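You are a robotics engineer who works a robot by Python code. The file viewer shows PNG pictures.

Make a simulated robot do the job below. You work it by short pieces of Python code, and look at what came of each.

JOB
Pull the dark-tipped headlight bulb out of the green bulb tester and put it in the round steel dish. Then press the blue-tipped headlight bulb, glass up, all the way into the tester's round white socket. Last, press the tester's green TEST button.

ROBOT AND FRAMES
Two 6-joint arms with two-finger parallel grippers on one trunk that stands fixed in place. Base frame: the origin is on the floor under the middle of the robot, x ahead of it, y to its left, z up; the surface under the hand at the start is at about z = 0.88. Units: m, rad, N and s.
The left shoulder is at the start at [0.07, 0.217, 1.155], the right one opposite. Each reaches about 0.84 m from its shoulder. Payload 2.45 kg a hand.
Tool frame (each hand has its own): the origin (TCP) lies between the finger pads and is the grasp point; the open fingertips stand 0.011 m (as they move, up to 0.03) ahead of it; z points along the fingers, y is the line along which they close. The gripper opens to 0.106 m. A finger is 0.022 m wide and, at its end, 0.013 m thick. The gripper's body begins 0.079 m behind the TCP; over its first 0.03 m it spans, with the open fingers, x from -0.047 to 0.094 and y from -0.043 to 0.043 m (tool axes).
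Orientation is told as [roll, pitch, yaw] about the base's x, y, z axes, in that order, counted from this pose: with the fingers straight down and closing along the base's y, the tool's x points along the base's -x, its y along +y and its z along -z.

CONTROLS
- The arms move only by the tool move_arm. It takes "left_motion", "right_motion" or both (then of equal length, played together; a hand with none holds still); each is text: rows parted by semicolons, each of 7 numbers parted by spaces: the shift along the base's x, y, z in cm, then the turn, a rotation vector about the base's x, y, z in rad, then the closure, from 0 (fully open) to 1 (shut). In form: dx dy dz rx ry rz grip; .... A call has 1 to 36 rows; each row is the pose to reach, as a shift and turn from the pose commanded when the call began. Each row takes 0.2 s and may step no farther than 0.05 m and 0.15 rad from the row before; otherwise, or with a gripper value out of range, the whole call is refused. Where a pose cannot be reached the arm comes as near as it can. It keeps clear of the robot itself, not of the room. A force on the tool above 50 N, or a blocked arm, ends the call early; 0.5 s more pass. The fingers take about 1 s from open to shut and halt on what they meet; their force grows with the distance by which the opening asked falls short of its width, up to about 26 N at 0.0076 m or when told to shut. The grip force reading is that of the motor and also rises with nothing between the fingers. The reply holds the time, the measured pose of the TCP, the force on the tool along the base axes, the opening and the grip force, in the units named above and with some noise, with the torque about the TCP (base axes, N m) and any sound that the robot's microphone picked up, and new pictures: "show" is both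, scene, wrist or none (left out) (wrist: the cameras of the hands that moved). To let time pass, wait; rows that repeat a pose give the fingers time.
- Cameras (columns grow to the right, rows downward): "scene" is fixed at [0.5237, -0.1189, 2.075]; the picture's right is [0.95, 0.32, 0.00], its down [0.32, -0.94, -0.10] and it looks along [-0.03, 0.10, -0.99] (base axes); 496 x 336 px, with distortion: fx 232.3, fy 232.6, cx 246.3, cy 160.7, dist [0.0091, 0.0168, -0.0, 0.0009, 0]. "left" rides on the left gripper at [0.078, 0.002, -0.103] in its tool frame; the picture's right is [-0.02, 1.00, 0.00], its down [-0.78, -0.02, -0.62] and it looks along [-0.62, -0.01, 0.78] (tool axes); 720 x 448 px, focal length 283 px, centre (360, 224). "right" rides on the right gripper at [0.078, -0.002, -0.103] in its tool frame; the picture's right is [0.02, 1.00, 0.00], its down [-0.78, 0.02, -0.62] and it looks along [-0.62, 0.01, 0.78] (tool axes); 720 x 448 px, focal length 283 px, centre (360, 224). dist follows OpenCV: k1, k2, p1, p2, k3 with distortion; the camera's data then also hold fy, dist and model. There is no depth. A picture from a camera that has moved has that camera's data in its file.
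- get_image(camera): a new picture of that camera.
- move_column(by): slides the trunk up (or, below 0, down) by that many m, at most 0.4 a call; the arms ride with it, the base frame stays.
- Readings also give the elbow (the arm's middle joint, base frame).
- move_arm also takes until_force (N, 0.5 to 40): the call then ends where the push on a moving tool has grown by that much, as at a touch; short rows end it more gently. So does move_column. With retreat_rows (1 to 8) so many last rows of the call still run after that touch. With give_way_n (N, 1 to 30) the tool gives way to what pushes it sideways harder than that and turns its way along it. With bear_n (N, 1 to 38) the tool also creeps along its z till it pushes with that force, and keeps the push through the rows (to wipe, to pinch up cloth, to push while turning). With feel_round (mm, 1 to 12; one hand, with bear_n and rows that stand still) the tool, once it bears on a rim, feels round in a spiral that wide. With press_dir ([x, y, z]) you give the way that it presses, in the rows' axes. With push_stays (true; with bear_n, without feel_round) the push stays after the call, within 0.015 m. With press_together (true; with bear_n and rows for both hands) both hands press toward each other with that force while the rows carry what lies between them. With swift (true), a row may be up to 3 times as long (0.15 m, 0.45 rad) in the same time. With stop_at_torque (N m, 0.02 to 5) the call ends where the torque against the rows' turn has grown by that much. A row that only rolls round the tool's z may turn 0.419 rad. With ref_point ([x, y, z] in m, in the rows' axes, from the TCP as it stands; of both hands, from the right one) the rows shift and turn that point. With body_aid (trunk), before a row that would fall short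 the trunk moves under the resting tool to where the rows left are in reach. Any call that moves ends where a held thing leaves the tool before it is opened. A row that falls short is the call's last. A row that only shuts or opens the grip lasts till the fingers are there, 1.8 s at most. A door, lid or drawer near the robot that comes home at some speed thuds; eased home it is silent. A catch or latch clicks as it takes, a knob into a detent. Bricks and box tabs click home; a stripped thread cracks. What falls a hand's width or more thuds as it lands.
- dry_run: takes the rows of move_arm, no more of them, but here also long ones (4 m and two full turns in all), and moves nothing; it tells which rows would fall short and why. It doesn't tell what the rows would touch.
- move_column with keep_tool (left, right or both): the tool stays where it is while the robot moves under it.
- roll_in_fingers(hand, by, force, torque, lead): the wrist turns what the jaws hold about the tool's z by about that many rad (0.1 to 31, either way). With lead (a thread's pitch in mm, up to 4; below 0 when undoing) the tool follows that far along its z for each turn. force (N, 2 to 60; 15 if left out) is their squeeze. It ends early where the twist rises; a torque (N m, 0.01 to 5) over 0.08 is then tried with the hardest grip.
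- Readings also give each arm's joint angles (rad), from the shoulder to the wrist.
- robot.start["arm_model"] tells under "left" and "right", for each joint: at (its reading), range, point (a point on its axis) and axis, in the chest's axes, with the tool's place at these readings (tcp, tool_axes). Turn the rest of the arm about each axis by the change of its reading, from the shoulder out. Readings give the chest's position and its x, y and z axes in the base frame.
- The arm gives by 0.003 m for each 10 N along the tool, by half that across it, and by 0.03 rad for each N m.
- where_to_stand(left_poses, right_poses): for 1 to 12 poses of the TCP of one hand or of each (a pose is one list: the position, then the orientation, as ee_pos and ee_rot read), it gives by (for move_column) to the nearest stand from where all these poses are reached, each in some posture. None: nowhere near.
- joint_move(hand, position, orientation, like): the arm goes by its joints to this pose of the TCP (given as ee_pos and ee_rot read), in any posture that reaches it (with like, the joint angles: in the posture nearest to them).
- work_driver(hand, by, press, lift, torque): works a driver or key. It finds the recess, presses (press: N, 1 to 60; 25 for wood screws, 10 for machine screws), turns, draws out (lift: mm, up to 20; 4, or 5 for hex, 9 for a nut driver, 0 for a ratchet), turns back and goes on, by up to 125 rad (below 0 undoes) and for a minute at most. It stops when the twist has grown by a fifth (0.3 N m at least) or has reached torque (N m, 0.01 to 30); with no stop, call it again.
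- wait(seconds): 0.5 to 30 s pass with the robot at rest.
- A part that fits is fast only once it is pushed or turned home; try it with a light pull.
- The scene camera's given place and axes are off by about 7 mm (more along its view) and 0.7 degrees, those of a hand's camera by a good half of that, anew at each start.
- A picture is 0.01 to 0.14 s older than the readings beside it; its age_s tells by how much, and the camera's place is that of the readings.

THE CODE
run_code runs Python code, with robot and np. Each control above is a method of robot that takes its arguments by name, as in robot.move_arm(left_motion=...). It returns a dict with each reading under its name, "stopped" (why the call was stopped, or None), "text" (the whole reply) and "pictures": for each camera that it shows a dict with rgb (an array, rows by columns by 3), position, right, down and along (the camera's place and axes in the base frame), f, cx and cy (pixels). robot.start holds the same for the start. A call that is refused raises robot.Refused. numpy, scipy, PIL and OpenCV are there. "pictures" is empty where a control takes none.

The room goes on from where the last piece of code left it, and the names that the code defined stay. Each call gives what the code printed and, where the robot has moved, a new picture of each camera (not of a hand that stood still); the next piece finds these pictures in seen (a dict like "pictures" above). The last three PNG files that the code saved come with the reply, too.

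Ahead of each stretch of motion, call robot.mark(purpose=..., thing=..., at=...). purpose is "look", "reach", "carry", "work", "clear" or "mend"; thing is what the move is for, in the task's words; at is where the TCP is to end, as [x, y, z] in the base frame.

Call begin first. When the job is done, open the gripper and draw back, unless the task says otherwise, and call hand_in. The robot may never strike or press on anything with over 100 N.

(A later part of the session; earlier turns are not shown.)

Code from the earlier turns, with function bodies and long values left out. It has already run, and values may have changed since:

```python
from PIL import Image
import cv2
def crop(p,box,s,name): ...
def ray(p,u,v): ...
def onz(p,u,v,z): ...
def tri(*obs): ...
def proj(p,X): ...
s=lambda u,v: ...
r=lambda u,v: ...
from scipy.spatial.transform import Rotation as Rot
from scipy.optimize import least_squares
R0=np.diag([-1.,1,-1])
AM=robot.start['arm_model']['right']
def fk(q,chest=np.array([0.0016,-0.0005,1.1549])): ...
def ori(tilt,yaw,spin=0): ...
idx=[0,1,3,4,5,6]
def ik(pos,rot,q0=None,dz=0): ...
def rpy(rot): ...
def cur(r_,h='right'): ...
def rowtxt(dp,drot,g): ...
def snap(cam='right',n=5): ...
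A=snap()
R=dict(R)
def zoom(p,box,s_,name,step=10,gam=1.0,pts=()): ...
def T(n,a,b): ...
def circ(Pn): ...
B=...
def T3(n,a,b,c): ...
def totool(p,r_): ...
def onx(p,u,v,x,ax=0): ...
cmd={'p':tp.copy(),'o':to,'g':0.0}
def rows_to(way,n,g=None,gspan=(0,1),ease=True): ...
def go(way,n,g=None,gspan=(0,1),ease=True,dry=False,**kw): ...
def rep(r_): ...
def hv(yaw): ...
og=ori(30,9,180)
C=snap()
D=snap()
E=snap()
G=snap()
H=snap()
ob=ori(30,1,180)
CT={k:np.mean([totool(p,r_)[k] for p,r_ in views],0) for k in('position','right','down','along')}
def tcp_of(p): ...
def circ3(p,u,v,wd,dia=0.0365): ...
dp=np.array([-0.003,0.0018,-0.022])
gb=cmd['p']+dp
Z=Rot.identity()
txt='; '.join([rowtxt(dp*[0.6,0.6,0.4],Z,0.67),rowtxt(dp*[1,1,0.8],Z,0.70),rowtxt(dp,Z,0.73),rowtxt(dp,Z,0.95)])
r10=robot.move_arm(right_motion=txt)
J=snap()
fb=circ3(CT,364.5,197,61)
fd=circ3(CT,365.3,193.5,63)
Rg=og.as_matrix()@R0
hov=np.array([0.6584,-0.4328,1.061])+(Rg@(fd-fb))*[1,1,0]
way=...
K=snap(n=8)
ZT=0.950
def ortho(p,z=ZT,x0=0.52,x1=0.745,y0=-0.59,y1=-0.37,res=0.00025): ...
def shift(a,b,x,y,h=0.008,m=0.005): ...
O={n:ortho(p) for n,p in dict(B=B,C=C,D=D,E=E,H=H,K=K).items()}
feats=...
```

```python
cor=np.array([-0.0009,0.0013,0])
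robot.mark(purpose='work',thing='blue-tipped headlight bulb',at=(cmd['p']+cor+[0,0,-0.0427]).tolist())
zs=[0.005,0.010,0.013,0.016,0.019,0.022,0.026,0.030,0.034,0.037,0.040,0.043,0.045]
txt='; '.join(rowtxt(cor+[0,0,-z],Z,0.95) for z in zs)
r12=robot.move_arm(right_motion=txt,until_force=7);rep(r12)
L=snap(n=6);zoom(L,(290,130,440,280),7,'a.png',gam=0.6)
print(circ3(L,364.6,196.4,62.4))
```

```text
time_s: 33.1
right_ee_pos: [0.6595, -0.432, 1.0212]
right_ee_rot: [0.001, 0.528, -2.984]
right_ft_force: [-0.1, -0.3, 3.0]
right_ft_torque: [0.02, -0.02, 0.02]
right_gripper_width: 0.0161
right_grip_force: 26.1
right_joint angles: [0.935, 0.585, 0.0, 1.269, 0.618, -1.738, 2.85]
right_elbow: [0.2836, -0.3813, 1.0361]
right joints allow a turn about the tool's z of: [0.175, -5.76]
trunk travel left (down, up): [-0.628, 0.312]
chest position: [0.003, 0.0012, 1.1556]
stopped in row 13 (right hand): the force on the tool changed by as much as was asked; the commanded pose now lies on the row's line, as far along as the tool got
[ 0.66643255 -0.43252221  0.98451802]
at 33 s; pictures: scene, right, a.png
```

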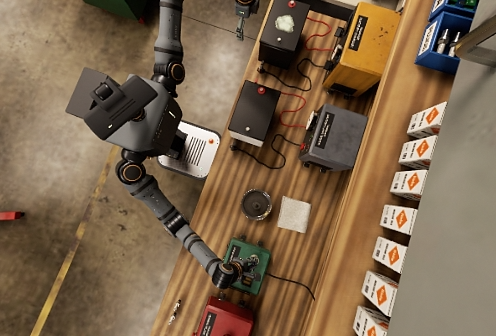

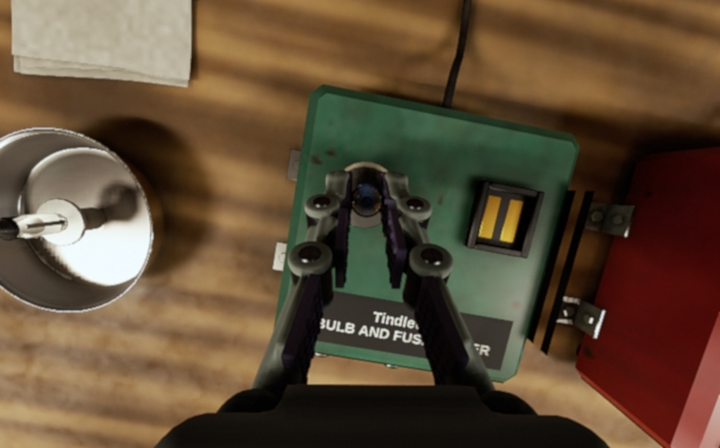

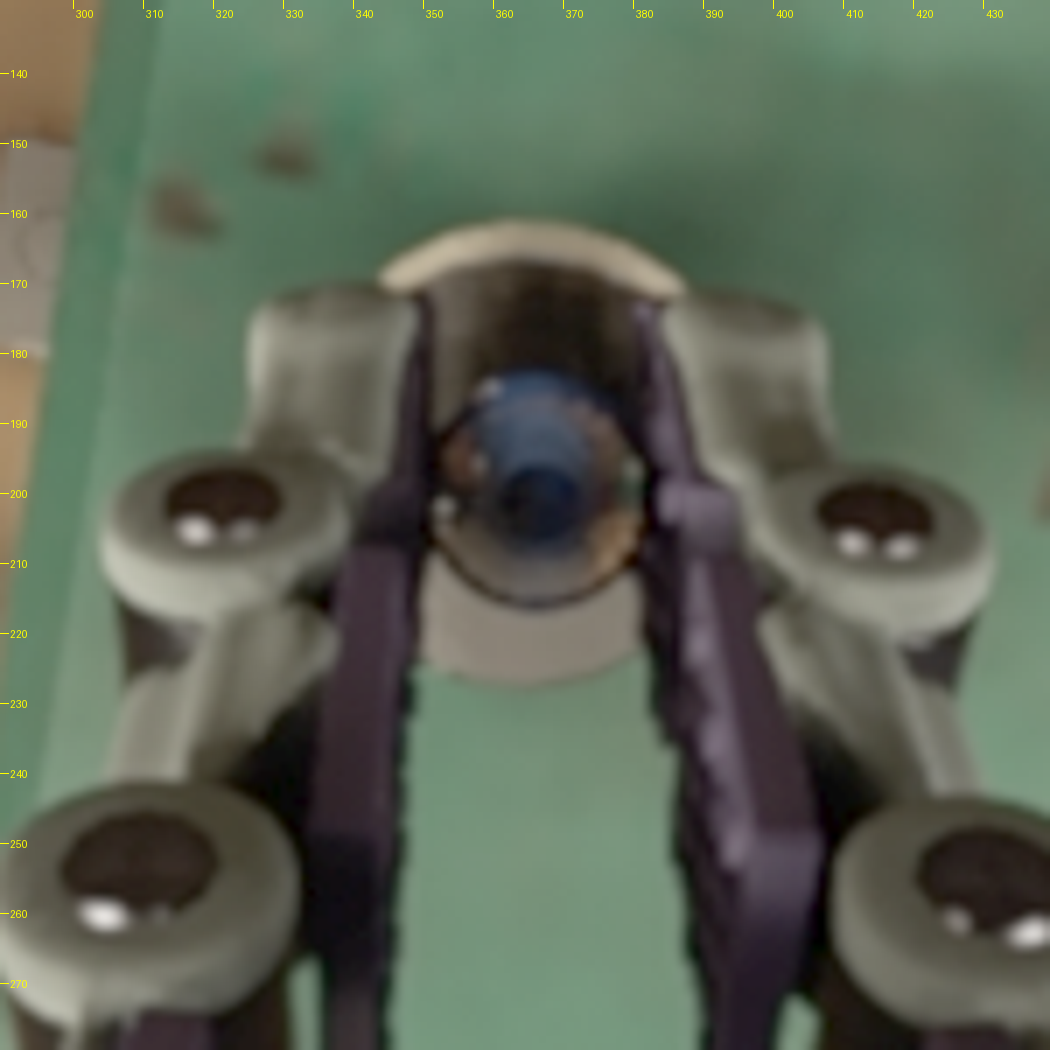

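```python
txt='; '.join(rowtxt([0,0,-z],Z,0.95) for z in (0.002,0.004,0.006,0.0075,0.009,0.0105,0.012))
r13=robot.move_arm(right_motion=txt,until_force=17);rep(r13)
M=snap(n=6);zoom(M,(290,130,440,280),7,'a.png',gam=0.6)
print(circ3(M,364.6,196.4,62.4))
```

```text
time_s: 35.1
right_ee_pos: [0.66, -0.4318, 1.0211]
right_ee_rot: [0.001, 0.53, -2.984]
right_ft_force: [-0.1, -0.6, 2.9]
right_ft_torque: [-0.03, -0.04, 0.03]
right_gripper_width: 0.0161
right_grip_force: 26.0
right_joint angles: [0.935, 0.583, 0.0, 1.267, 0.616, -1.735, 2.85]
right_elbow: [0.2836, -0.3813, 1.0361]
right joints allow a turn about the tool's z of: [0.175, -5.76]
trunk travel left (down, up): [-0.628, 0.312]
chest position: [0.0027, 0.0014, 1.1555]
stopped in row 7 (right hand): the force on the tool changed by as much as was asked; the commanded pose now lies on the row's line, as far along as the tool got
[ 0.66620047 -0.43103984  0.98400079]
at 35 s; pictures: scene, a.png
```

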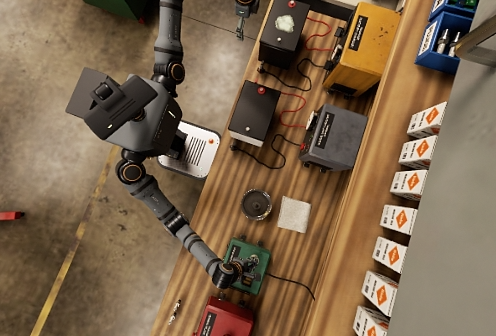

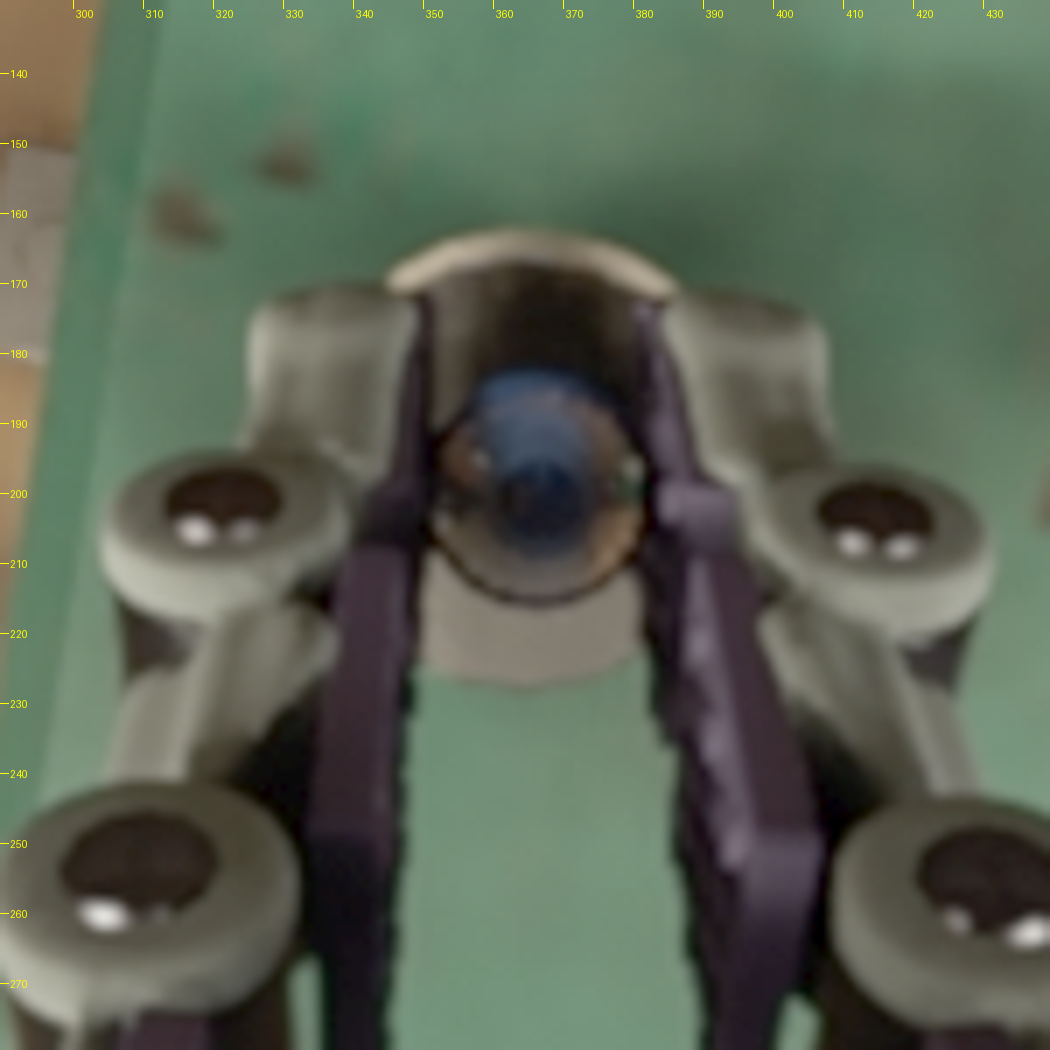

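```python
for nm,p in (('D',D),('E',E),('G',G),('K',K),('L',L),('M',M)):
    a=p['rgb'].astype(float)[:,362:368].mean(1)
    print(nm,'top',[tuple(int(x) for x in a[v]) for v in range(158,171)])
    print(nm,'bot',[tuple(int(x) for x in a[v]) for v in range(221,231)])
# tester scale relative to D, by the label and back edge
O['M']=ortho(M);O['L']=ortho(L)
feats={'spots':(0.694,-0.403),'cornerBL':(0.727,-0.397),'cornerBR':(0.727,-0.563),'labelBR':(0.593,-0.558),'text':(0.565,-0.47),'labelFR':(0.554,-0.558)}
for a in ('D','C'):
    print(a,'->M',{f:tuple(float(x) for x in shift(O[a],O['M'],*xy)) for f,xy in feats.items()})
print(D['position'],M['position'],C['position'])
```

```text
D top [(37, 51, 34), (53, 59, 42), (76, 72, 56), (84, 75, 59), (73, 63, 49), (46, 37, 27), (20, 12, 5), (13, 6, 1), (13, 7, 3), (13, 8, 4), (13, 8, 5), (13, 8, 5), (10, 7, 3)]
D bot [(84, 77, 66), (85, 77, 66), (86, 79, 67), (82, 77, 64), (71, 73, 58), (64, 76, 57), (61, 81, 59), (59, 83, 60), (58, 84, 60), (59, 84, 61)]
E top [(47, 72, 51), (47, 71, 50), (49, 70, 50), (56, 72, 55), (60, 67, 55), (43, 43, 36), (19, 15, 10), (10, 5, 1), (11, 6, 2), (11, 6, 3), (10, 6, 3), (9, 5, 2), (7, 4, 2)]
E bot [(79, 72, 62), (79, 72, 62), (80, 73, 62), (79, 74, 61), (77, 78, 63), (75, 87, 67), (71, 92, 69), (68, 93, 68), (67, 94, 68), (66, 94, 69)]
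G top [(58, 49, 38), (59, 49, 39), (59, 50, 39), (62, 52, 40), (60, 51, 39), (46, 38, 27), (31, 24, 14), (26, 20, 12), (25, 20, 12), (23, 18, 11), (20, 16, 9), (17, 13, 7), (12, 9, 5)]
G bot [(88, 80, 69), (90, 81, 70), (91, 83, 72), (87, 79, 69), (74, 66, 57), (68, 60, 51), (69, 62, 52), (70, 63, 54), (71, 63, 53), (71, 63, 54)]
K top [(49, 75, 53), (48, 73, 51), (46, 71, 50), (44, 69, 48), (43, 67, 47), (44, 66, 47), (48, 67, 49), (57, 69, 56), (58, 62, 54), (39, 37, 33), (18, 14, 10), (14, 10, 6), (12, 8, 5)]
K bot [(82, 75, 63), (83, 75, 64), (84, 76, 64), (84, 77, 65), (85, 77, 65), (82, 77, 64), (76, 77, 61), (72, 83, 63), (70, 91, 68), (68, 94, 69)]
L top [(40, 63, 43), (39, 60, 40), (42, 57, 37), (63, 69, 48), (94, 90, 67), (109, 98, 74), (110, 98, 75), (100, 89, 71), (74, 66, 54), (41, 35, 27), (23, 18, 11), (22, 16, 10), (19, 14, 8)]
L bot [(90, 83, 70), (91, 83, 70), (91, 83, 71), (92, 84, 72), (92, 85, 72), (88, 83, 70), (76, 78, 63), (66, 78, 59), (63, 83, 62), (62, 87, 64)]
M top [(42, 66, 45), (40, 63, 42), (39, 60, 40), (41, 58, 39), (54, 62, 43), (74, 73, 53), (86, 78, 59), (85, 76, 60), (70, 62, 51), (41, 36, 29), (20, 15, 10), (17, 12, 7), (15, 11, 6)]
M bot [(87, 79, 67), (87, 79, 67), (87, 80, 68), (88, 81, 68), (89, 81, 69), (88, 82, 70), (77, 77, 63), (63, 72, 55), (61, 79, 58), (61, 85, 63)]
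D ->M {'spots': (0.0, 1.5, 0.99), 'cornerBL': (-1.25, 2.75, 0.76), 'cornerBR': (-0.25, 0.5, 1.0), 'labelBR': (-0.5, 1.0, 1.0), 'text': (-0.5, 1.5, 0.99), 'labelFR': (-0.5, 1.25, 1.0)}
C ->M {'spots': (0.75, 1.25, 0.99), 'cornerBL': (-1.5, 3.5, 0.69), 'cornerBR': (0.75, 1.25, 0.99), 'labelBR': (0.5, 1.0, 1.0), 'text': (0.5, 1.0, 0.98), 'labelFR': (5.0, 2.25, 0.61)}
[ 0.6728 -0.4276  1.1454] [ 0.6723 -0.4255  1.1499] [ 0.6754 -0.4265  1.1594]
at 35 s; pictures: none, as the robot has not moved
```

```python
print('btn AB',tri((A,441.5,289.5),(B,438.5,360)))
for z in (0.92,0.925,0.93,0.935): print(z,onz(A,441.5,289.5,z).round(4),onz(B,438.5,360,z).round(4),onz(R,301,216.5,z).round(4))
print('R label',onz(R,290,238,0.950),onz(R,378.5,240,0.950),'B label',onz(B,470.7,346.7,0.95),onz(B,318.3,318,0.95))
qc=np.array(r13['right_joint angles']);res_=[]
lo=np.array([AM['range'][i][0] for i in range(7)]);hi=np.array([AM['range'][i][1] for i in range(7)])
for dz in (0,0.08,0.16):
  for tilt in (20,30,40,50):
    for yaw in (-30,-15,0,15,30):
      for spin in (180,160,140):
        for sg in (1,):
          o=ori(tilt,yaw,spin);Rt=o.as_matrix()@R0;ok=True;qs=[]
          for x in (0.495,0.532):
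            t=np.array([x,-0.538,0.928])-Rt@[0.011,0,0.026]
            q,e,el=ik(t,o,q0=[0.4,1.0,0,1.6,1.0,-1.3,2.6],dz=dz);qs.append(q)
            if e>0.001 or q[1]>1.3 or (np.minimum(q-lo,hi-q)[idx]<0.05).any(): ok=False;break
          if ok: res_.append((dz,tilt,yaw,spin,qs[0].tolist(),el.tolist()))
for x in res_: print(x)
```

```text
btn AB (array([ 0.5205, -0.5382,  0.9303]), [0.0001, 0.0001])
0.92 [ 0.518  -0.5425  0.92  ] [ 0.5152 -0.5424  0.92  ] [ 0.5347 -0.5425  0.92  ]
0.925 [ 0.5192 -0.5403  0.925 ] [ 0.5178 -0.5403  0.925 ] [ 0.5309 -0.5413  0.925 ]
0.93 [ 0.5205 -0.5382  0.93  ] [ 0.5204 -0.5383  0.93  ] [ 0.5272 -0.5401  0.93  ]
0.935 [ 0.5217 -0.5361  0.935 ] [ 0.5229 -0.5363  0.935 ] [ 0.5234 -0.5389  0.935 ]
R label [ 0.56065402 -0.56006885  0.95      ] [ 0.5620773  -0.40146245  0.95      ] B label [ 0.55077951 -0.55971634  0.95      ] [ 0.55099704 -0.4007024   0.95      ]
(0.16, 20, 15, 180, [-0.07, 1.18, 0.0, 1.43, 1.34, -1.13, 2.71], [0.13, -0.46, 1.16])
(0.16, 20, 30, 180, [0.06, 1.1, 0.0, 1.3, 1.35, -1.27, 2.33], [0.15, -0.46, 1.16])
(0.16, 20, 30, 160, [0.04, 1.12, 0.0, 1.32, 1.36, -1.26, 2.7], [0.15, -0.46, 1.16])
(0.16, 30, 30, 180, [-0.13, 1.22, 0.0, 1.31, 1.7, -1.01, 2.19], [0.13, -0.47, 1.17])
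(0.16, 30, 30, 160, [-0.16, 1.24, 0.0, 1.33, 1.72, -0.98, 2.55], [0.12, -0.47, 1.17])
(0.16, 30, 30, 140, [-0.18, 1.26, 0.0, 1.35, 1.73, -0.97, 2.92], [0.12, -0.47, 1.17])
(0.16, 40, 30, 180, [-0.28, 1.28, 0.0, 1.27, 2.07, -0.83, 1.93], [0.11, -0.48, 1.17])
(0.16, 40, 30, 160, [-0.32, 1.3, 0.0, 1.29, 2.1, -0.81, 2.28], [0.1, -0.48, 1.18])
(0.16, 50, 30, 180, [-0.31, 1.23, 0.0, 1.2, 2.36, -0.81, 1.64], [0.1, -0.48, 1.17])
(0.16, 50, 30, 160, [-0.35, 1.25, 0.0, 1.22, 2.39, -0.79, 1.98], [0.09, -0.48, 1.17])
(0.16, 50, 30, 140, [-0.38, 1.27, 0.0, 1.24, 2.43, -0.76, 2.32], [0.09, -0.48, 1.17])
at 35 s; pictures: none, as the robot has not moved
```

```python
res_=[]
for dz in (0,0.06,0.12):
  for tilt in (15,20,25,30,40):
    for yaw in (-45,-30,-15,0,10,20):
      for spin in (180,160,140,120,100):
          o=ori(tilt,yaw,spin);Rt=o.as_matrix()@R0;ok=True;qs=[]
          for x in (0.50,0.53):
            t=np.array([x,-0.539,0.928])-Rt@[0.011,0,0.026]
            q,e,el=ik(t,o,q0=[0.4,1.0,0,1.6,1.0,-1.3,2.6],dz=dz);qs.append(q)
            if e>0.001 or q[1]>1.35 or (np.minimum(q-lo,hi-q)[idx]<0.04).any(): ok=False;break
          if ok: res_.append((dz,tilt,yaw,spin,qs[0].tolist(),el.tolist(),Rt[:,0].round(2).tolist()))
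for x in res_: print(x)
```

```text
(0, 15, 20, 180, [0.29, 1.29, 0.0, 1.47, 1.38, -1.59, 2.7], [0.17, -0.48, 1.04], [0.91, 0.33, 0.26])
(0.06, 15, 10, 180, [0.11, 1.3, 0.0, 1.51, 1.35, -1.41, 2.9], [0.15, -0.48, 1.09], [0.95, 0.17, 0.26])
(0.06, 15, 20, 180, [0.17, 1.25, 0.0, 1.45, 1.35, -1.47, 2.68], [0.16, -0.47, 1.09], [0.91, 0.33, 0.26])
(0.12, 15, 10, 180, [0.09, 1.16, 0.0, 1.45, 1.23, -1.36, 2.85], [0.15, -0.46, 1.13], [0.95, 0.17, 0.26])
(0.12, 15, 20, 180, [0.14, 1.13, 0.0, 1.39, 1.24, -1.4, 2.63], [0.16, -0.46, 1.13], [0.91, 0.33, 0.26])
(0.12, 20, 10, 180, [-0.11, 1.32, 0.0, 1.5, 1.42, -1.11, 2.88], [0.12, -0.48, 1.14], [0.93, 0.16, 0.34])
(0.12, 20, 20, 180, [-0.02, 1.26, 0.0, 1.43, 1.43, -1.2, 2.62], [0.13, -0.47, 1.14], [0.88, 0.32, 0.34])
at 35 s; pictures: none, as the robot has not moved
```

```python
for dz in (0.17,0.2,0.24):
  for tilt in (22,26,30,35,45):
    for yaw in (0,5,10,15):
          o=ori(tilt,yaw,180);Rt=o.as_matrix()@R0;qs=[]
          for x in (0.495,0.53):
            t=np.array([x,-0.539,0.928])-Rt@[0.011,0,0.026]
            q,e,el=ik(t,o,q0=[0.1,1.0,0,1.5,1.2,-1.2,2.6],dz=dz);qs.append((q.tolist(),e))
          if max(e for q,e in qs)<0.001: print(dz,tilt,yaw,qs[0][0],qs[1][0])
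```

```text
0.17 22 5 [-0.17, 1.22, 0.0, 1.49, 1.31, -1.0, 2.95] [0.1, 1.0, 0.0, 1.36, 1.1, -1.19, 2.86]
0.17 22 10 [-0.14, 1.21, 0.0, 1.46, 1.35, -1.02, 2.82] [0.13, 1.0, 0.0, 1.33, 1.13, -1.21, 2.73]
0.17 22 15 [-0.11, 1.19, 0.0, 1.42, 1.37, -1.06, 2.68] [0.15, 0.99, 0.0, 1.28, 1.16, -1.23, 2.61]
0.17 26 5 [-0.31, 1.33, 0.0, 1.53, 1.43, -0.8, 2.97] [0.01, 1.06, 0.0, 1.4, 1.18, -1.06, 2.87]
0.17 26 10 [-0.27, 1.3, 0.0, 1.49, 1.48, -0.84, 2.8] [0.03, 1.05, 0.0, 1.36, 1.23, -1.08, 2.73]
0.17 26 15 [-0.22, 1.27, 0.0, 1.44, 1.51, -0.9, 2.65] [0.07, 1.04, 0.0, 1.31, 1.27, -1.11, 2.6]
0.17 30 5 [-0.53, 1.52, 0.0, 1.55, 1.65, -0.52, 2.95] [-0.09, 1.12, 0.0, 1.43, 1.26, -0.91, 2.88]
0.17 30 10 [-0.43, 1.43, 0.0, 1.51, 1.67, -0.63, 2.76] [-0.06, 1.1, 0.0, 1.39, 1.33, -0.95, 2.72]
0.17 30 15 [-0.35, 1.36, 0.0, 1.46, 1.68, -0.73, 2.59] [-0.01, 1.08, 0.0, 1.33, 1.38, -0.99, 2.57]
0.17 35 15 [-0.55, 1.5, 0.0, 1.46, 2.04, -0.49, 2.39] [-0.11, 1.14, 0.0, 1.35, 1.52, -0.84, 2.51]
0.2 22 5 [-0.11, 1.1, 0.0, 1.43, 1.21, -1.02, 2.9] [0.12, 0.93, 0.0, 1.3, 1.04, -1.16, 2.81]
0.2 22 10 [-0.09, 1.09, 0.0, 1.4, 1.25, -1.04, 2.76] [0.14, 0.93, 0.0, 1.26, 1.08, -1.18, 2.68]
0.2 22 15 [-0.06, 1.08, 0.0, 1.36, 1.28, -1.07, 2.63] [0.17, 0.92, 0.0, 1.22, 1.11, -1.2, 2.55]
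0.2 26 5 [-0.21, 1.16, 0.0, 1.46, 1.29, -0.87, 2.9] [0.03, 0.97, 0.0, 1.34, 1.12, -1.04, 2.81]
0.2 26 10 [-0.18, 1.15, 0.0, 1.42, 1.35, -0.9, 2.75] [0.06, 0.97, 0.0, 1.29, 1.17, -1.06, 2.68]
0.2 26 15 [-0.15, 1.13, 0.0, 1.38, 1.4, -0.94, 2.6] [0.1, 0.96, 0.0, 1.24, 1.21, -1.09, 2.54]
0.2 30 5 [-0.31, 1.22, 0.0, 1.48, 1.38, -0.72, 2.89] [-0.05, 1.01, 0.0, 1.37, 1.2, -0.92, 2.81]
0.2 30 10 [-0.28, 1.2, 0.0, 1.44, 1.46, -0.76, 2.71] [-0.02, 1.01, 0.0, 1.32, 1.26, -0.95, 2.66]
0.2 30 15 [-0.23, 1.18, 0.0, 1.39, 1.52, -0.81, 2.55] [0.02, 1.0, 0.0, 1.26, 1.31, -0.99, 2.51]
0.2 35 5 [-0.43, 1.28, 0.0, 1.5, 1.49, -0.53, 2.85] [-0.14, 1.06, 0.0, 1.39, 1.29, -0.76, 2.79]
0.2 35 10 [-0.38, 1.25, 0.0, 1.45, 1.61, -0.59, 2.63] [-0.1, 1.05, 0.0, 1.34, 1.38, -0.8, 2.61]
0.2 35 15 [-0.33, 1.22, 0.0, 1.39, 1.69, -0.67, 2.44] [-0.06, 1.03, 0.0, 1.27, 1.45, -0.86, 2.44]
0.2 45 5 [-0.57, 1.31, 0.0, 1.5, 1.88, -0.24, 2.51] [-0.28, 1.09, 0.0, 1.4, 1.52, -0.48, 2.62]
0.2 45 10 [-0.51, 1.28, 0.0, 1.44, 2.07, -0.35, 2.22] [-0.23, 1.08, 0.0, 1.34, 1.68, -0.55, 2.38]
0.2 45 15 [-0.44, 1.23, 0.0, 1.37, 2.12, -0.47, 2.06] [-0.18, 1.05, 0.0, 1.26, 1.77, -0.65, 2.19]
0.24 22 0 [-0.07, 0.96, 0.0, 1.37, 1.06, -1.01, 2.94] [0.13, 0.84, 0.0, 1.23, 0.94, -1.1, 2.86]
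0.24 22 5 [-0.05, 0.96, 0.0, 1.33, 1.11, -1.02, 2.81] [0.15, 0.84, 0.0, 1.19, 0.98, -1.11, 2.73]
0.24 22 10 [-0.03, 0.96, 0.0, 1.29, 1.16, -1.04, 2.68] [0.17, 0.84, 0.0, 1.15, 1.02, -1.12, 2.6]
0.24 22 15 [0.0, 0.95, 0.0, 1.25, 1.19, -1.06, 2.54] [0.21, 0.83, 0.0, 1.1, 1.05, -1.15, 2.47]
0.24 26 0 [-0.15, 1.0, 0.0, 1.4, 1.11, -0.89, 2.95] [0.06, 0.87, 0.0, 1.27, 1.0, -0.99, 2.87]
0.24 26 5 [-0.13, 1.0, 0.0, 1.36, 1.18, -0.9, 2.8] [0.08, 0.87, 0.0, 1.23, 1.06, -1.0, 2.73]
0.24 26 10 [-0.1, 1.0, 0.0, 1.32, 1.25, -0.92, 2.65] [0.11, 0.87, 0.0, 1.18, 1.11, -1.03, 2.59]
0.24 26 15 [-0.07, 0.99, 0.0, 1.27, 1.29, -0.96, 2.51] [0.14, 0.86, 0.0, 1.13, 1.15, -1.06, 2.45]
0.24 30 0 [-0.22, 1.03, 0.0, 1.42, 1.16, -0.76, 2.96] [-0.01, 0.89, 0.0, 1.3, 1.05, -0.88, 2.87]
0.24 30 5 [-0.2, 1.03, 0.0, 1.38, 1.26, -0.78, 2.78] [0.01, 0.9, 0.0, 1.25, 1.13, -0.9, 2.71]
0.24 30 10 [-0.17, 1.03, 0.0, 1.33, 1.34, -0.81, 2.62] [0.04, 0.9, 0.0, 1.2, 1.2, -0.93, 2.56]
0.24 30 15 [-0.13, 1.01, 0.0, 1.28, 1.4, -0.86, 2.46] [0.08, 0.89, 0.0, 1.14, 1.25, -0.97, 2.41]
0.24 35 0 [-0.3, 1.06, 0.0, 1.44, 1.22, -0.6, 2.94] [-0.09, 0.92, 0.0, 1.33, 1.12, -0.74, 2.85]
0.24 35 5 [-0.28, 1.06, 0.0, 1.39, 1.36, -0.63, 2.73] [-0.07, 0.92, 0.0, 1.27, 1.23, -0.76, 2.67]
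0.24 35 10 [-0.24, 1.05, 0.0, 1.34, 1.47, -0.68, 2.53] [-0.03, 0.92, 0.0, 1.22, 1.32, -0.8, 2.5]
0.24 35 15 [-0.2, 1.03, 0.0, 1.28, 1.55, -0.74, 2.36] [0.02, 0.91, 0.0, 1.15, 1.39, -0.86, 2.33]
0.24 45 0 [-0.41, 1.06, 0.0, 1.44, 1.39, -0.33, 2.78] [-0.21, 0.93, 0.0, 1.34, 1.3, -0.47, 2.72]
0.24 45 5 [-0.38, 1.06, 0.0, 1.38, 1.66, -0.39, 2.45] [-0.18, 0.93, 0.0, 1.27, 1.49, -0.52, 2.46]
0.24 45 10 [-0.34, 1.04, 0.0, 1.31, 1.83, -0.47, 2.2] [-0.13, 0.93, 0.0, 1.2, 1.63, -0.6, 2.25]
0.24 45 15 [-0.28, 1.03, 0.0, 1.24, 1.91, -0.58, 2.03] [-0.07, 0.92, 0.0, 1.12, 1.71, -0.69, 2.07]
at 35 s; pictures: none, as the robot has not moved
```

```python
cmd.update(p=np.array([0.6598,-0.4316,1.0205]),o=og,g=0.95)
upp=cmd['p']+[-0.004,-0.001,0.052]
robot.mark(purpose='clear',thing='blue-tipped headlight bulb',at=upp.tolist())
cmd['g']=0.66
txt,p,o,g=rows_to([(upp,og)],4)
r14=robot.move_arm(right_motion=rowtxt([0,0,0],Z,0.66)+'; '+txt);cmd.update(p=p,o=o,g=g);rep(r14)
N=snap(n=8);zoom(N,(300,130,430,260),8,'a.png',gam=0.7)
```

```text
time_s: 37.5
right_ee_pos: [0.6553, -0.4326, 1.0727]
right_ee_rot: [-0.001, 0.528, -2.985]
right_ft_force: [0.5, 0.2, 0.1]
right_ft_torque: [0.03, -0.02, 0.05]
right_gripper_width: 0.0359
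right_grip_force: 0.0
right_joint angles: [1.059, 0.572, 0.0, 1.243, 0.583, -1.836, 2.845]
right_elbow: [0.3005, -0.3792, 1.0598]
right joints allow a turn about the tool's z of: [0.175, -5.76]
trunk travel left (down, up): [-0.628, 0.312]
chest position: [0.0033, 0.0011, 1.1557]
at 37 s; pictures: scene, right, a.png
```

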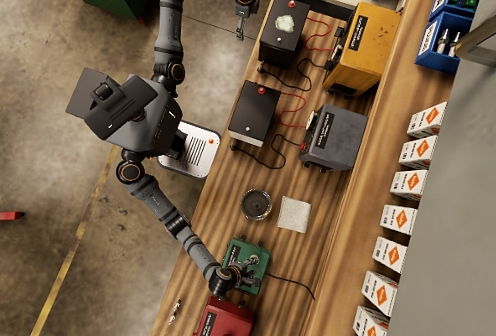

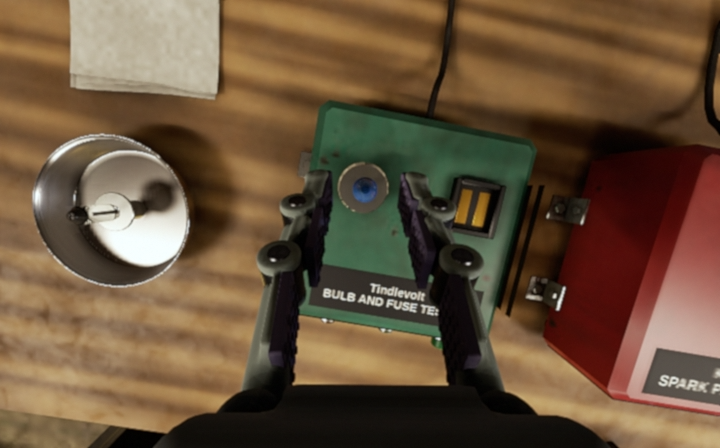

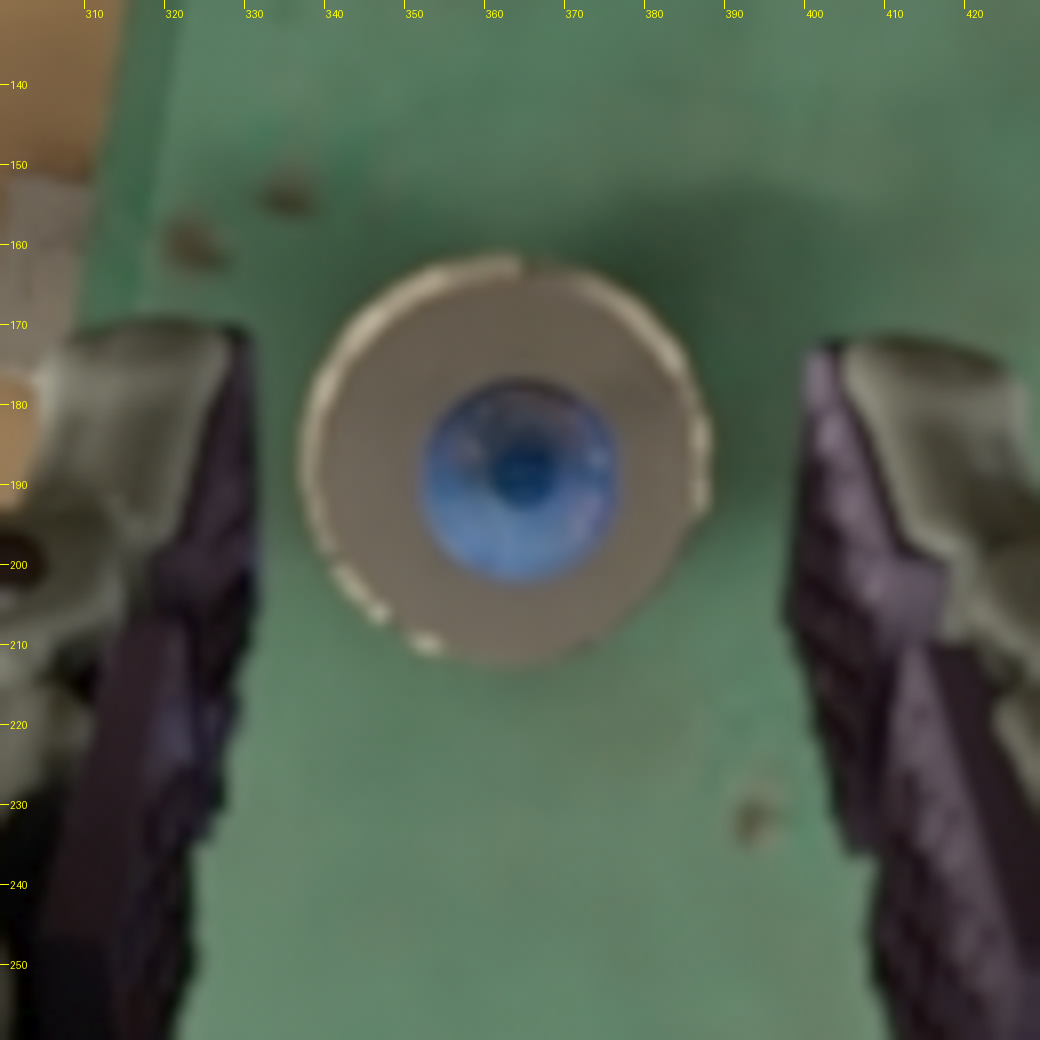

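```python
op=ori(32,6,180);Rp=op.as_matrix()@R0
lead=np.array([0.0084,0.0015,0.0235])   # upper tip edge as the hand camera places it
btn=np.array([0.5197,-0.539,0.928])
prep=btn-[0.016,0,0]-Rp@lead;print(prep)
robot.mark(purpose='reach',thing="tester's green TEST button",at=prep.tolist())
r15=robot.move_column(by=0.22,keep_tool='right');rep(r15)
midp=np.array([0.575,-0.485,1.045])
print(go([(midp,ori(31,9,180)),(prep+[0.008,0.004,0.055],op),(prep,op),(prep+[0.026,0,0],op)],14,dry=True))
```

```text
[ 0.48407374 -0.53955454  0.94347781]
time_s: 41.2
right_ee_pos: [0.6552, -0.4311, 1.0734]
right_ee_rot: [0.0, 0.524, -2.983]
right_ft_force: [-0.7, 0.2, 0.8]
right_ft_torque: [-0.06, 0.0, -0.02]
right_gripper_width: 0.0359
right_grip_force: 0.0
right_joint angles: [0.613, 0.569, 0.0, 1.232, 0.656, -1.393, 2.808]
right_elbow: [0.2384, -0.3753, 1.1852]
trunk travel left (down, up): [-0.848, 0.092]
chest position: [0.0025, -0.0008, 1.3726]
every row is in reach
at 41 s; pictures: scene, left
```

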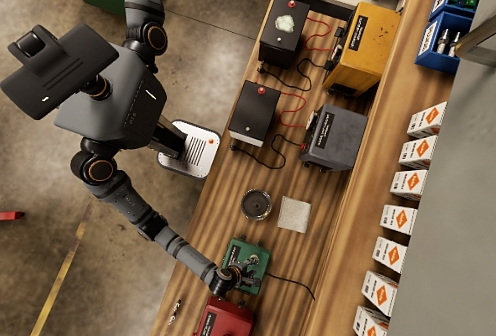

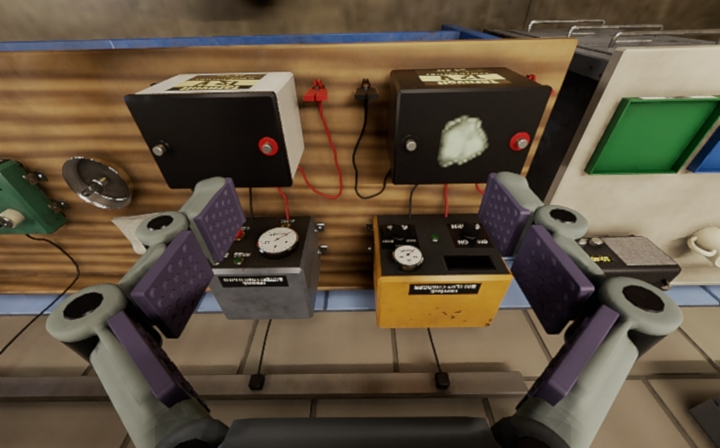

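```python
midp=np.array([0.570,-0.482,1.055])
r16=go([(cmd['p']+[-0.04,-0.024,-0.003],ori(30.5,9,180)),(midp,ori(32,8,180))],5,g=1.0,gspan=(0.2,1))
Q=snap(n=8)
c=proj(Q,[0.6665,-0.432,0.99]).round().astype(int);print(c);zoom(Q,(c[0]-60,max(c[1]-60,0),c[0]+60,c[1]+70),8,'a.png',gam=0.7)
Lf=snap('left',6);zoom(Lf,(0,140,150,260),7,'b.png',gam=0.8)
```

```text
time_s: 42.8
right_ee_pos: [0.572, -0.4798, 1.0558]
right_ee_rot: [0.004, 0.557, -3.003]
right_ft_force: [0.6, -0.5, -0.3]
right_ft_torque: [0.04, 0.0, 0.01]
right_gripper_width: 0.0001
right_grip_force: 21.3
right_joint angles: [0.204, 0.932, 0.0, 1.51, 1.028, -1.187, 2.943]
right_elbow: [0.1346, -0.4581, 1.2045]
right joints allow a turn about the tool's z of: [0.0, -5.934]
trunk travel left (down, up): [-0.848, 0.092]
chest position: [0.0022, -0.001, 1.3725]
[311  49]
at 43 s; pictures: scene, right, a.png, b.png
```

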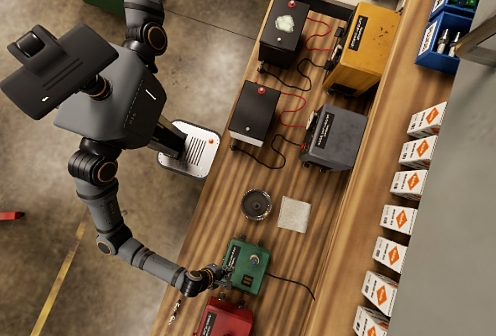

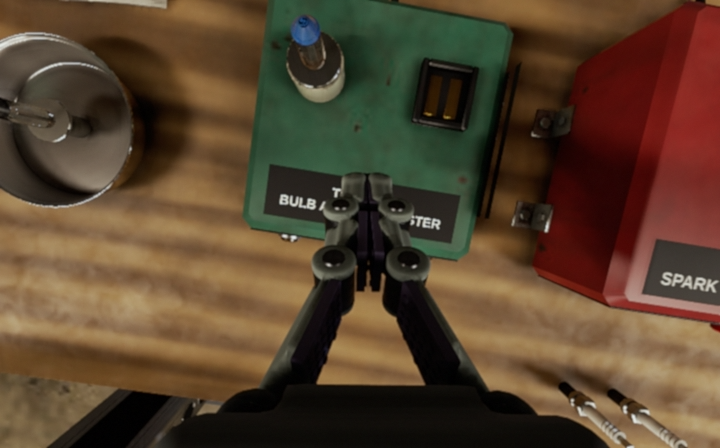

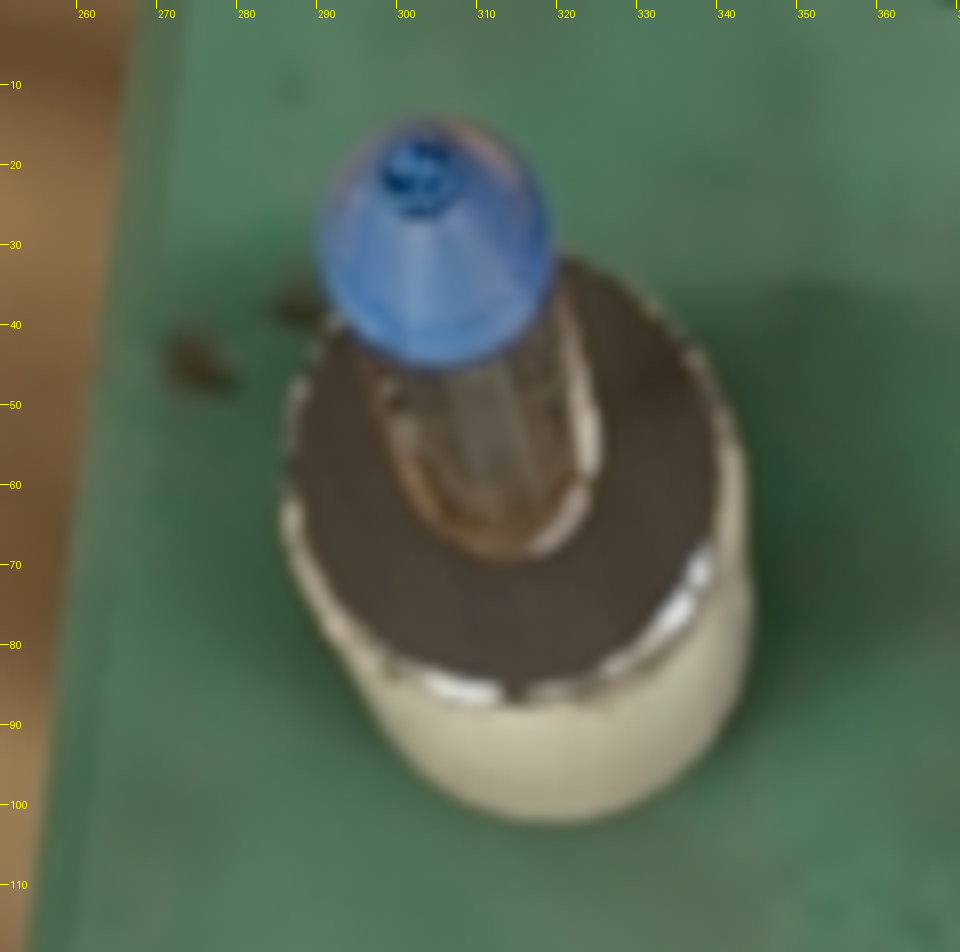

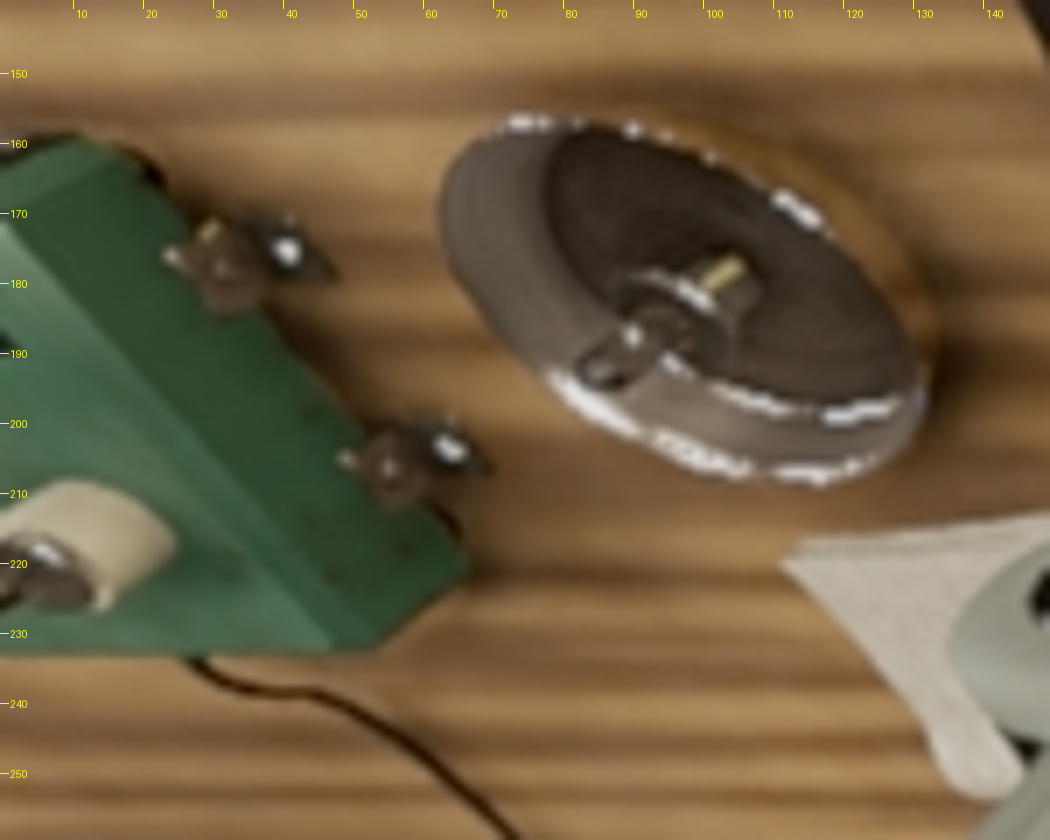

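```python
def seat(p,fl,base):
    b=np.array([onz(p,*uv,0.950) for uv in base])
    c=least_squares(lambda c:np.linalg.norm(b[:,:2]-c,axis=1)-0.0190,[0.666,-0.432]).x
    z=least_squares(lambda z:np.linalg.norm(np.array([onz(p,*uv,z[0]) for uv in fl])[:,:2]-c,axis=1)-0.0180,[0.98])
    return c.round(4),z.x.round(4),np.abs(z.fun).max().round(4)
print('blue',seat(Q,[(287.5,58),(290,70),(298,81),(313,85.5),(327,81.5),(337,70),(340,57),(335,42),(323,32.5)],[(302,95),(310,100.5),(319,102.3),(330,100),(340,91),(344.7,78)]))
print('dark',seat(A,[(381.5,91),(384,103),(393,113),(406,116),(419,112),(427,103),(429,90),(384.5,78),(393,69.5),(402,66.5)],[(375.3,104),(378,116),(386,124.5),(398,128),(408,125.5),(413,122)]))
print('tips',tri((Q,302.7,21.5),(N,364.7,188)),tri((A,418,67.5),(C,365.3,202.3)))
```

```text
blue (array([ 0.6646, -0.4326]), array([0.9822]), np.float64(0.0006))
dark (array([ 0.6649, -0.4316]), array([0.9856]), np.float64(0.0008))
tips (array([ 0.6664, -0.4322,  1.0199]), [0.0, 0.0]) (array([ 0.6668, -0.4324,  1.0232]), [0.0001, 0.0001])
at 43 s; pictures: none, as the robot has not moved
```

```python
way=[([0.512,-0.522,1.022],op),(prep+[0.003,0.002,0.035],op),(prep,op)]
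r17=go(way,8)
U=snap(n=6);zoom(U,(290,100,440,250),7,'a.png',gam=0.7)
```

```text
time_s: 45.0
right_ee_pos: [0.4825, -0.5388, 0.9427]
right_ee_rot: [-0.004, 0.555, -3.035]
right_ft_force: [0.6, -0.5, -0.4]
right_ft_torque: [0.03, 0.05, 0.0]
right_gripper_width: 0.0001
right_grip_force: 21.5
right_joint angles: [-0.215, 1.089, 0.0, 1.412, 1.326, -0.754, 2.777]
right_elbow: [0.0712, -0.48, 1.2349]
right joints allow a turn about the tool's z of: [0.175, -5.76]
trunk travel left (down, up): [-0.848, 0.092]
chest position: [0.0023, 0.0005, 1.3728]
at 45 s; pictures: scene, right, a.png
```

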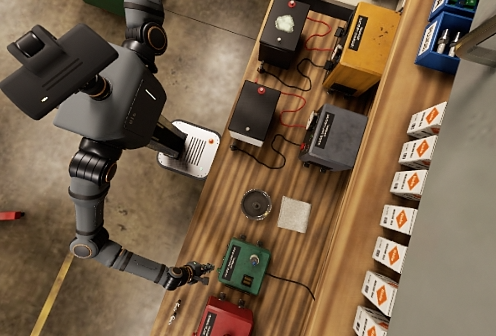

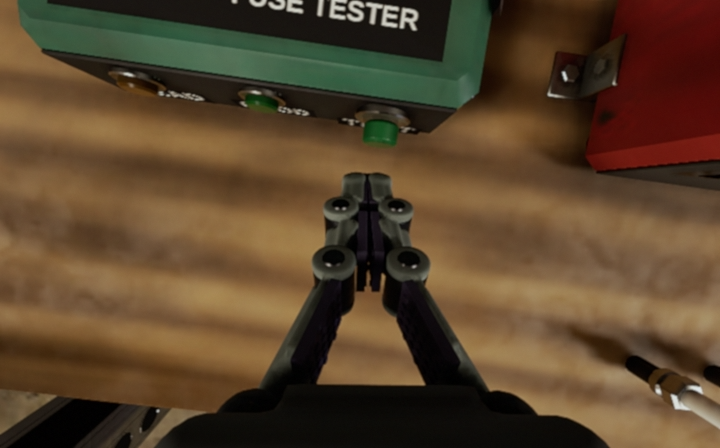

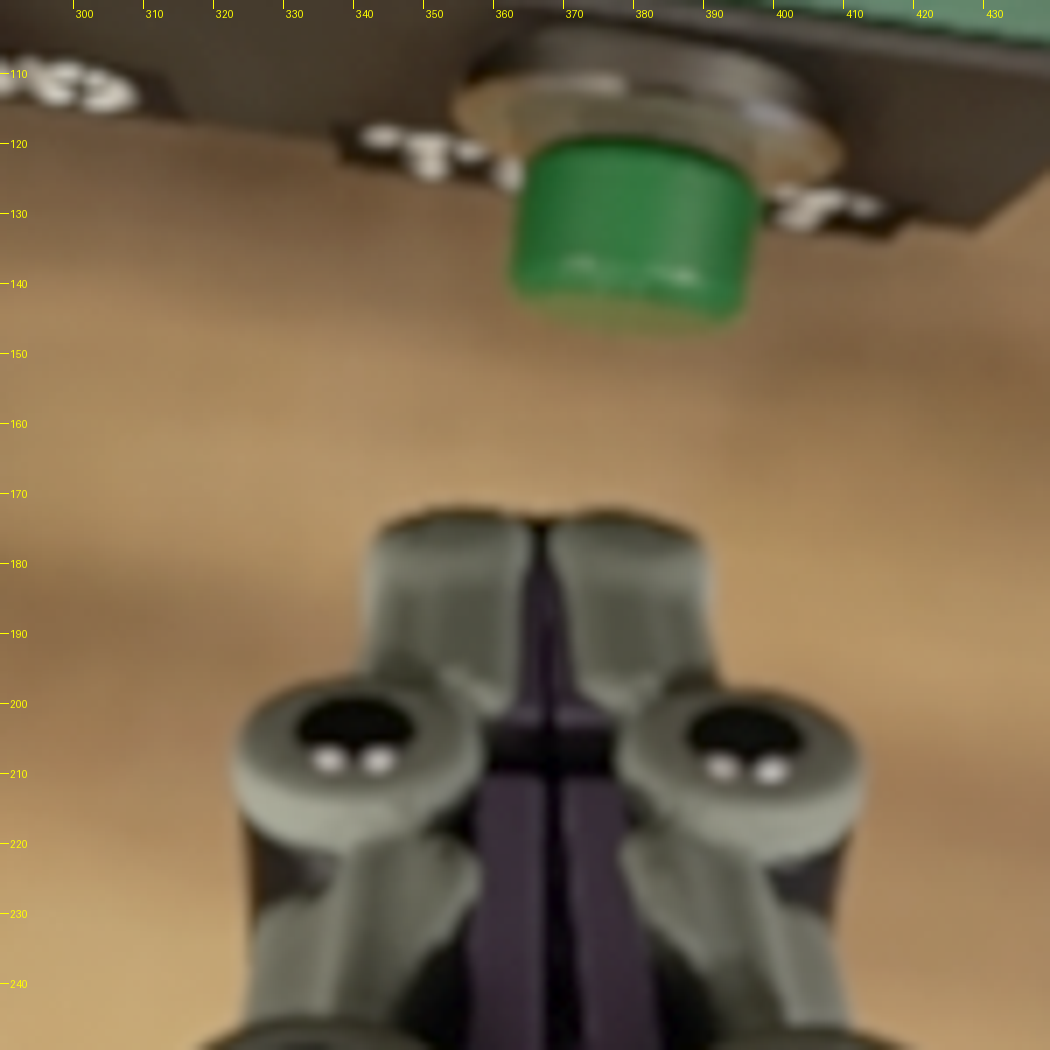

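```python
print(tri((U,378.7,143.7),(A,441.5,289.5),(B,438.5,360)))
print(tri((U,378.7,143.7),(B,438.5,360)),tri((U,378.7,143.7),(A,441.5,289.5)))
print('label corner',tri((U,441.5,61),(B,470.7,346.7),(A,482.7,275)))
t,Rt=tcp_of(U);ld=onx(CT,366.5,173,0.0084);print(ld,t+Rt@ld, t+Rt@onx(CT,366.5,173,0.010))
for z in (0.924,0.928,0.932): print(onz(U,378.7,143.7,z),np.linalg.norm(onz(U,362,141.5,z)-onz(U,395.7,145,z)))
```

```text
(array([ 0.5187, -0.5416,  0.9244]), [0.002, 0.0009, 0.0015])
(array([ 0.5186, -0.5418,  0.9253]), [0.0017, 0.0017]) (array([ 0.5192, -0.5426,  0.9218]), [0.0012, 0.0012])
label corner (array([ 0.5508, -0.5617,  0.9487]), [0.0015, 0.0014, 0.0005])
[0.0084 0.002  0.0242] [ 0.50410429 -0.53907689  0.92658037] [ 0.50392492 -0.53899977  0.92988835]
[ 0.51959983 -0.54337199  0.924     ] 0.017181855514686893
[ 0.51891318 -0.54315749  0.928     ] 0.016713685064695383
[ 0.51822654 -0.54294299  0.932     ] 0.016245514614703877
at 45 s; pictures: none, as the robot has not moved
```

```python
robot.mark(purpose='work',thing="tester's green TEST button",at=(cmd['p']+[0.021,-0.004,-0.002]).tolist())
rows=[[0.004,-0.002,-0.001],[0.008,-0.004,-0.002]]+[[x,-0.004,-0.002] for x in (0.012,0.015,0.0175,0.020,0.022,0.024,0.026,0.028)]
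r18=robot.move_arm(right_motion='; '.join(rowtxt(x,Z,1.0) for x in rows),until_force=9,show='wrist');rep(r18)
V=r18['pictures']['right'];zoom(V,(80,70,450,230),3,'a.png',gam=0.7,step=20);zoom(U,(80,40,450,200),3,'b.png',gam=0.7,step=20)
```

```text
time_s: 47.4
right_ee_pos: [0.5015, -0.5422, 0.9414]
right_ee_rot: [-0.006, 0.553, -3.037]
right_ft_force: [-4.8, -0.3, -0.1]
right_ft_torque: [0.01, 0.09, -0.01]
right_gripper_width: 0.0001
right_grip_force: 20.7
right_joint angles: [-0.07, 0.988, 0.0, 1.319, 1.244, -0.852, 2.717]
right_elbow: [0.0882, -0.4635, 1.2088]
right joints allow a turn about the tool's z of: [0.175, -5.585]
trunk travel left (down, up): [-0.845, 0.095]
chest position: [0.0013, -0.0004, 1.3731]
heard: click
stopped in row 10 (right hand): the force on the tool changed by as much as was asked; the commanded pose now lies on the row's line, as far along as the tool got
at 47 s; pictures: scene, right, a.png, b.png
```

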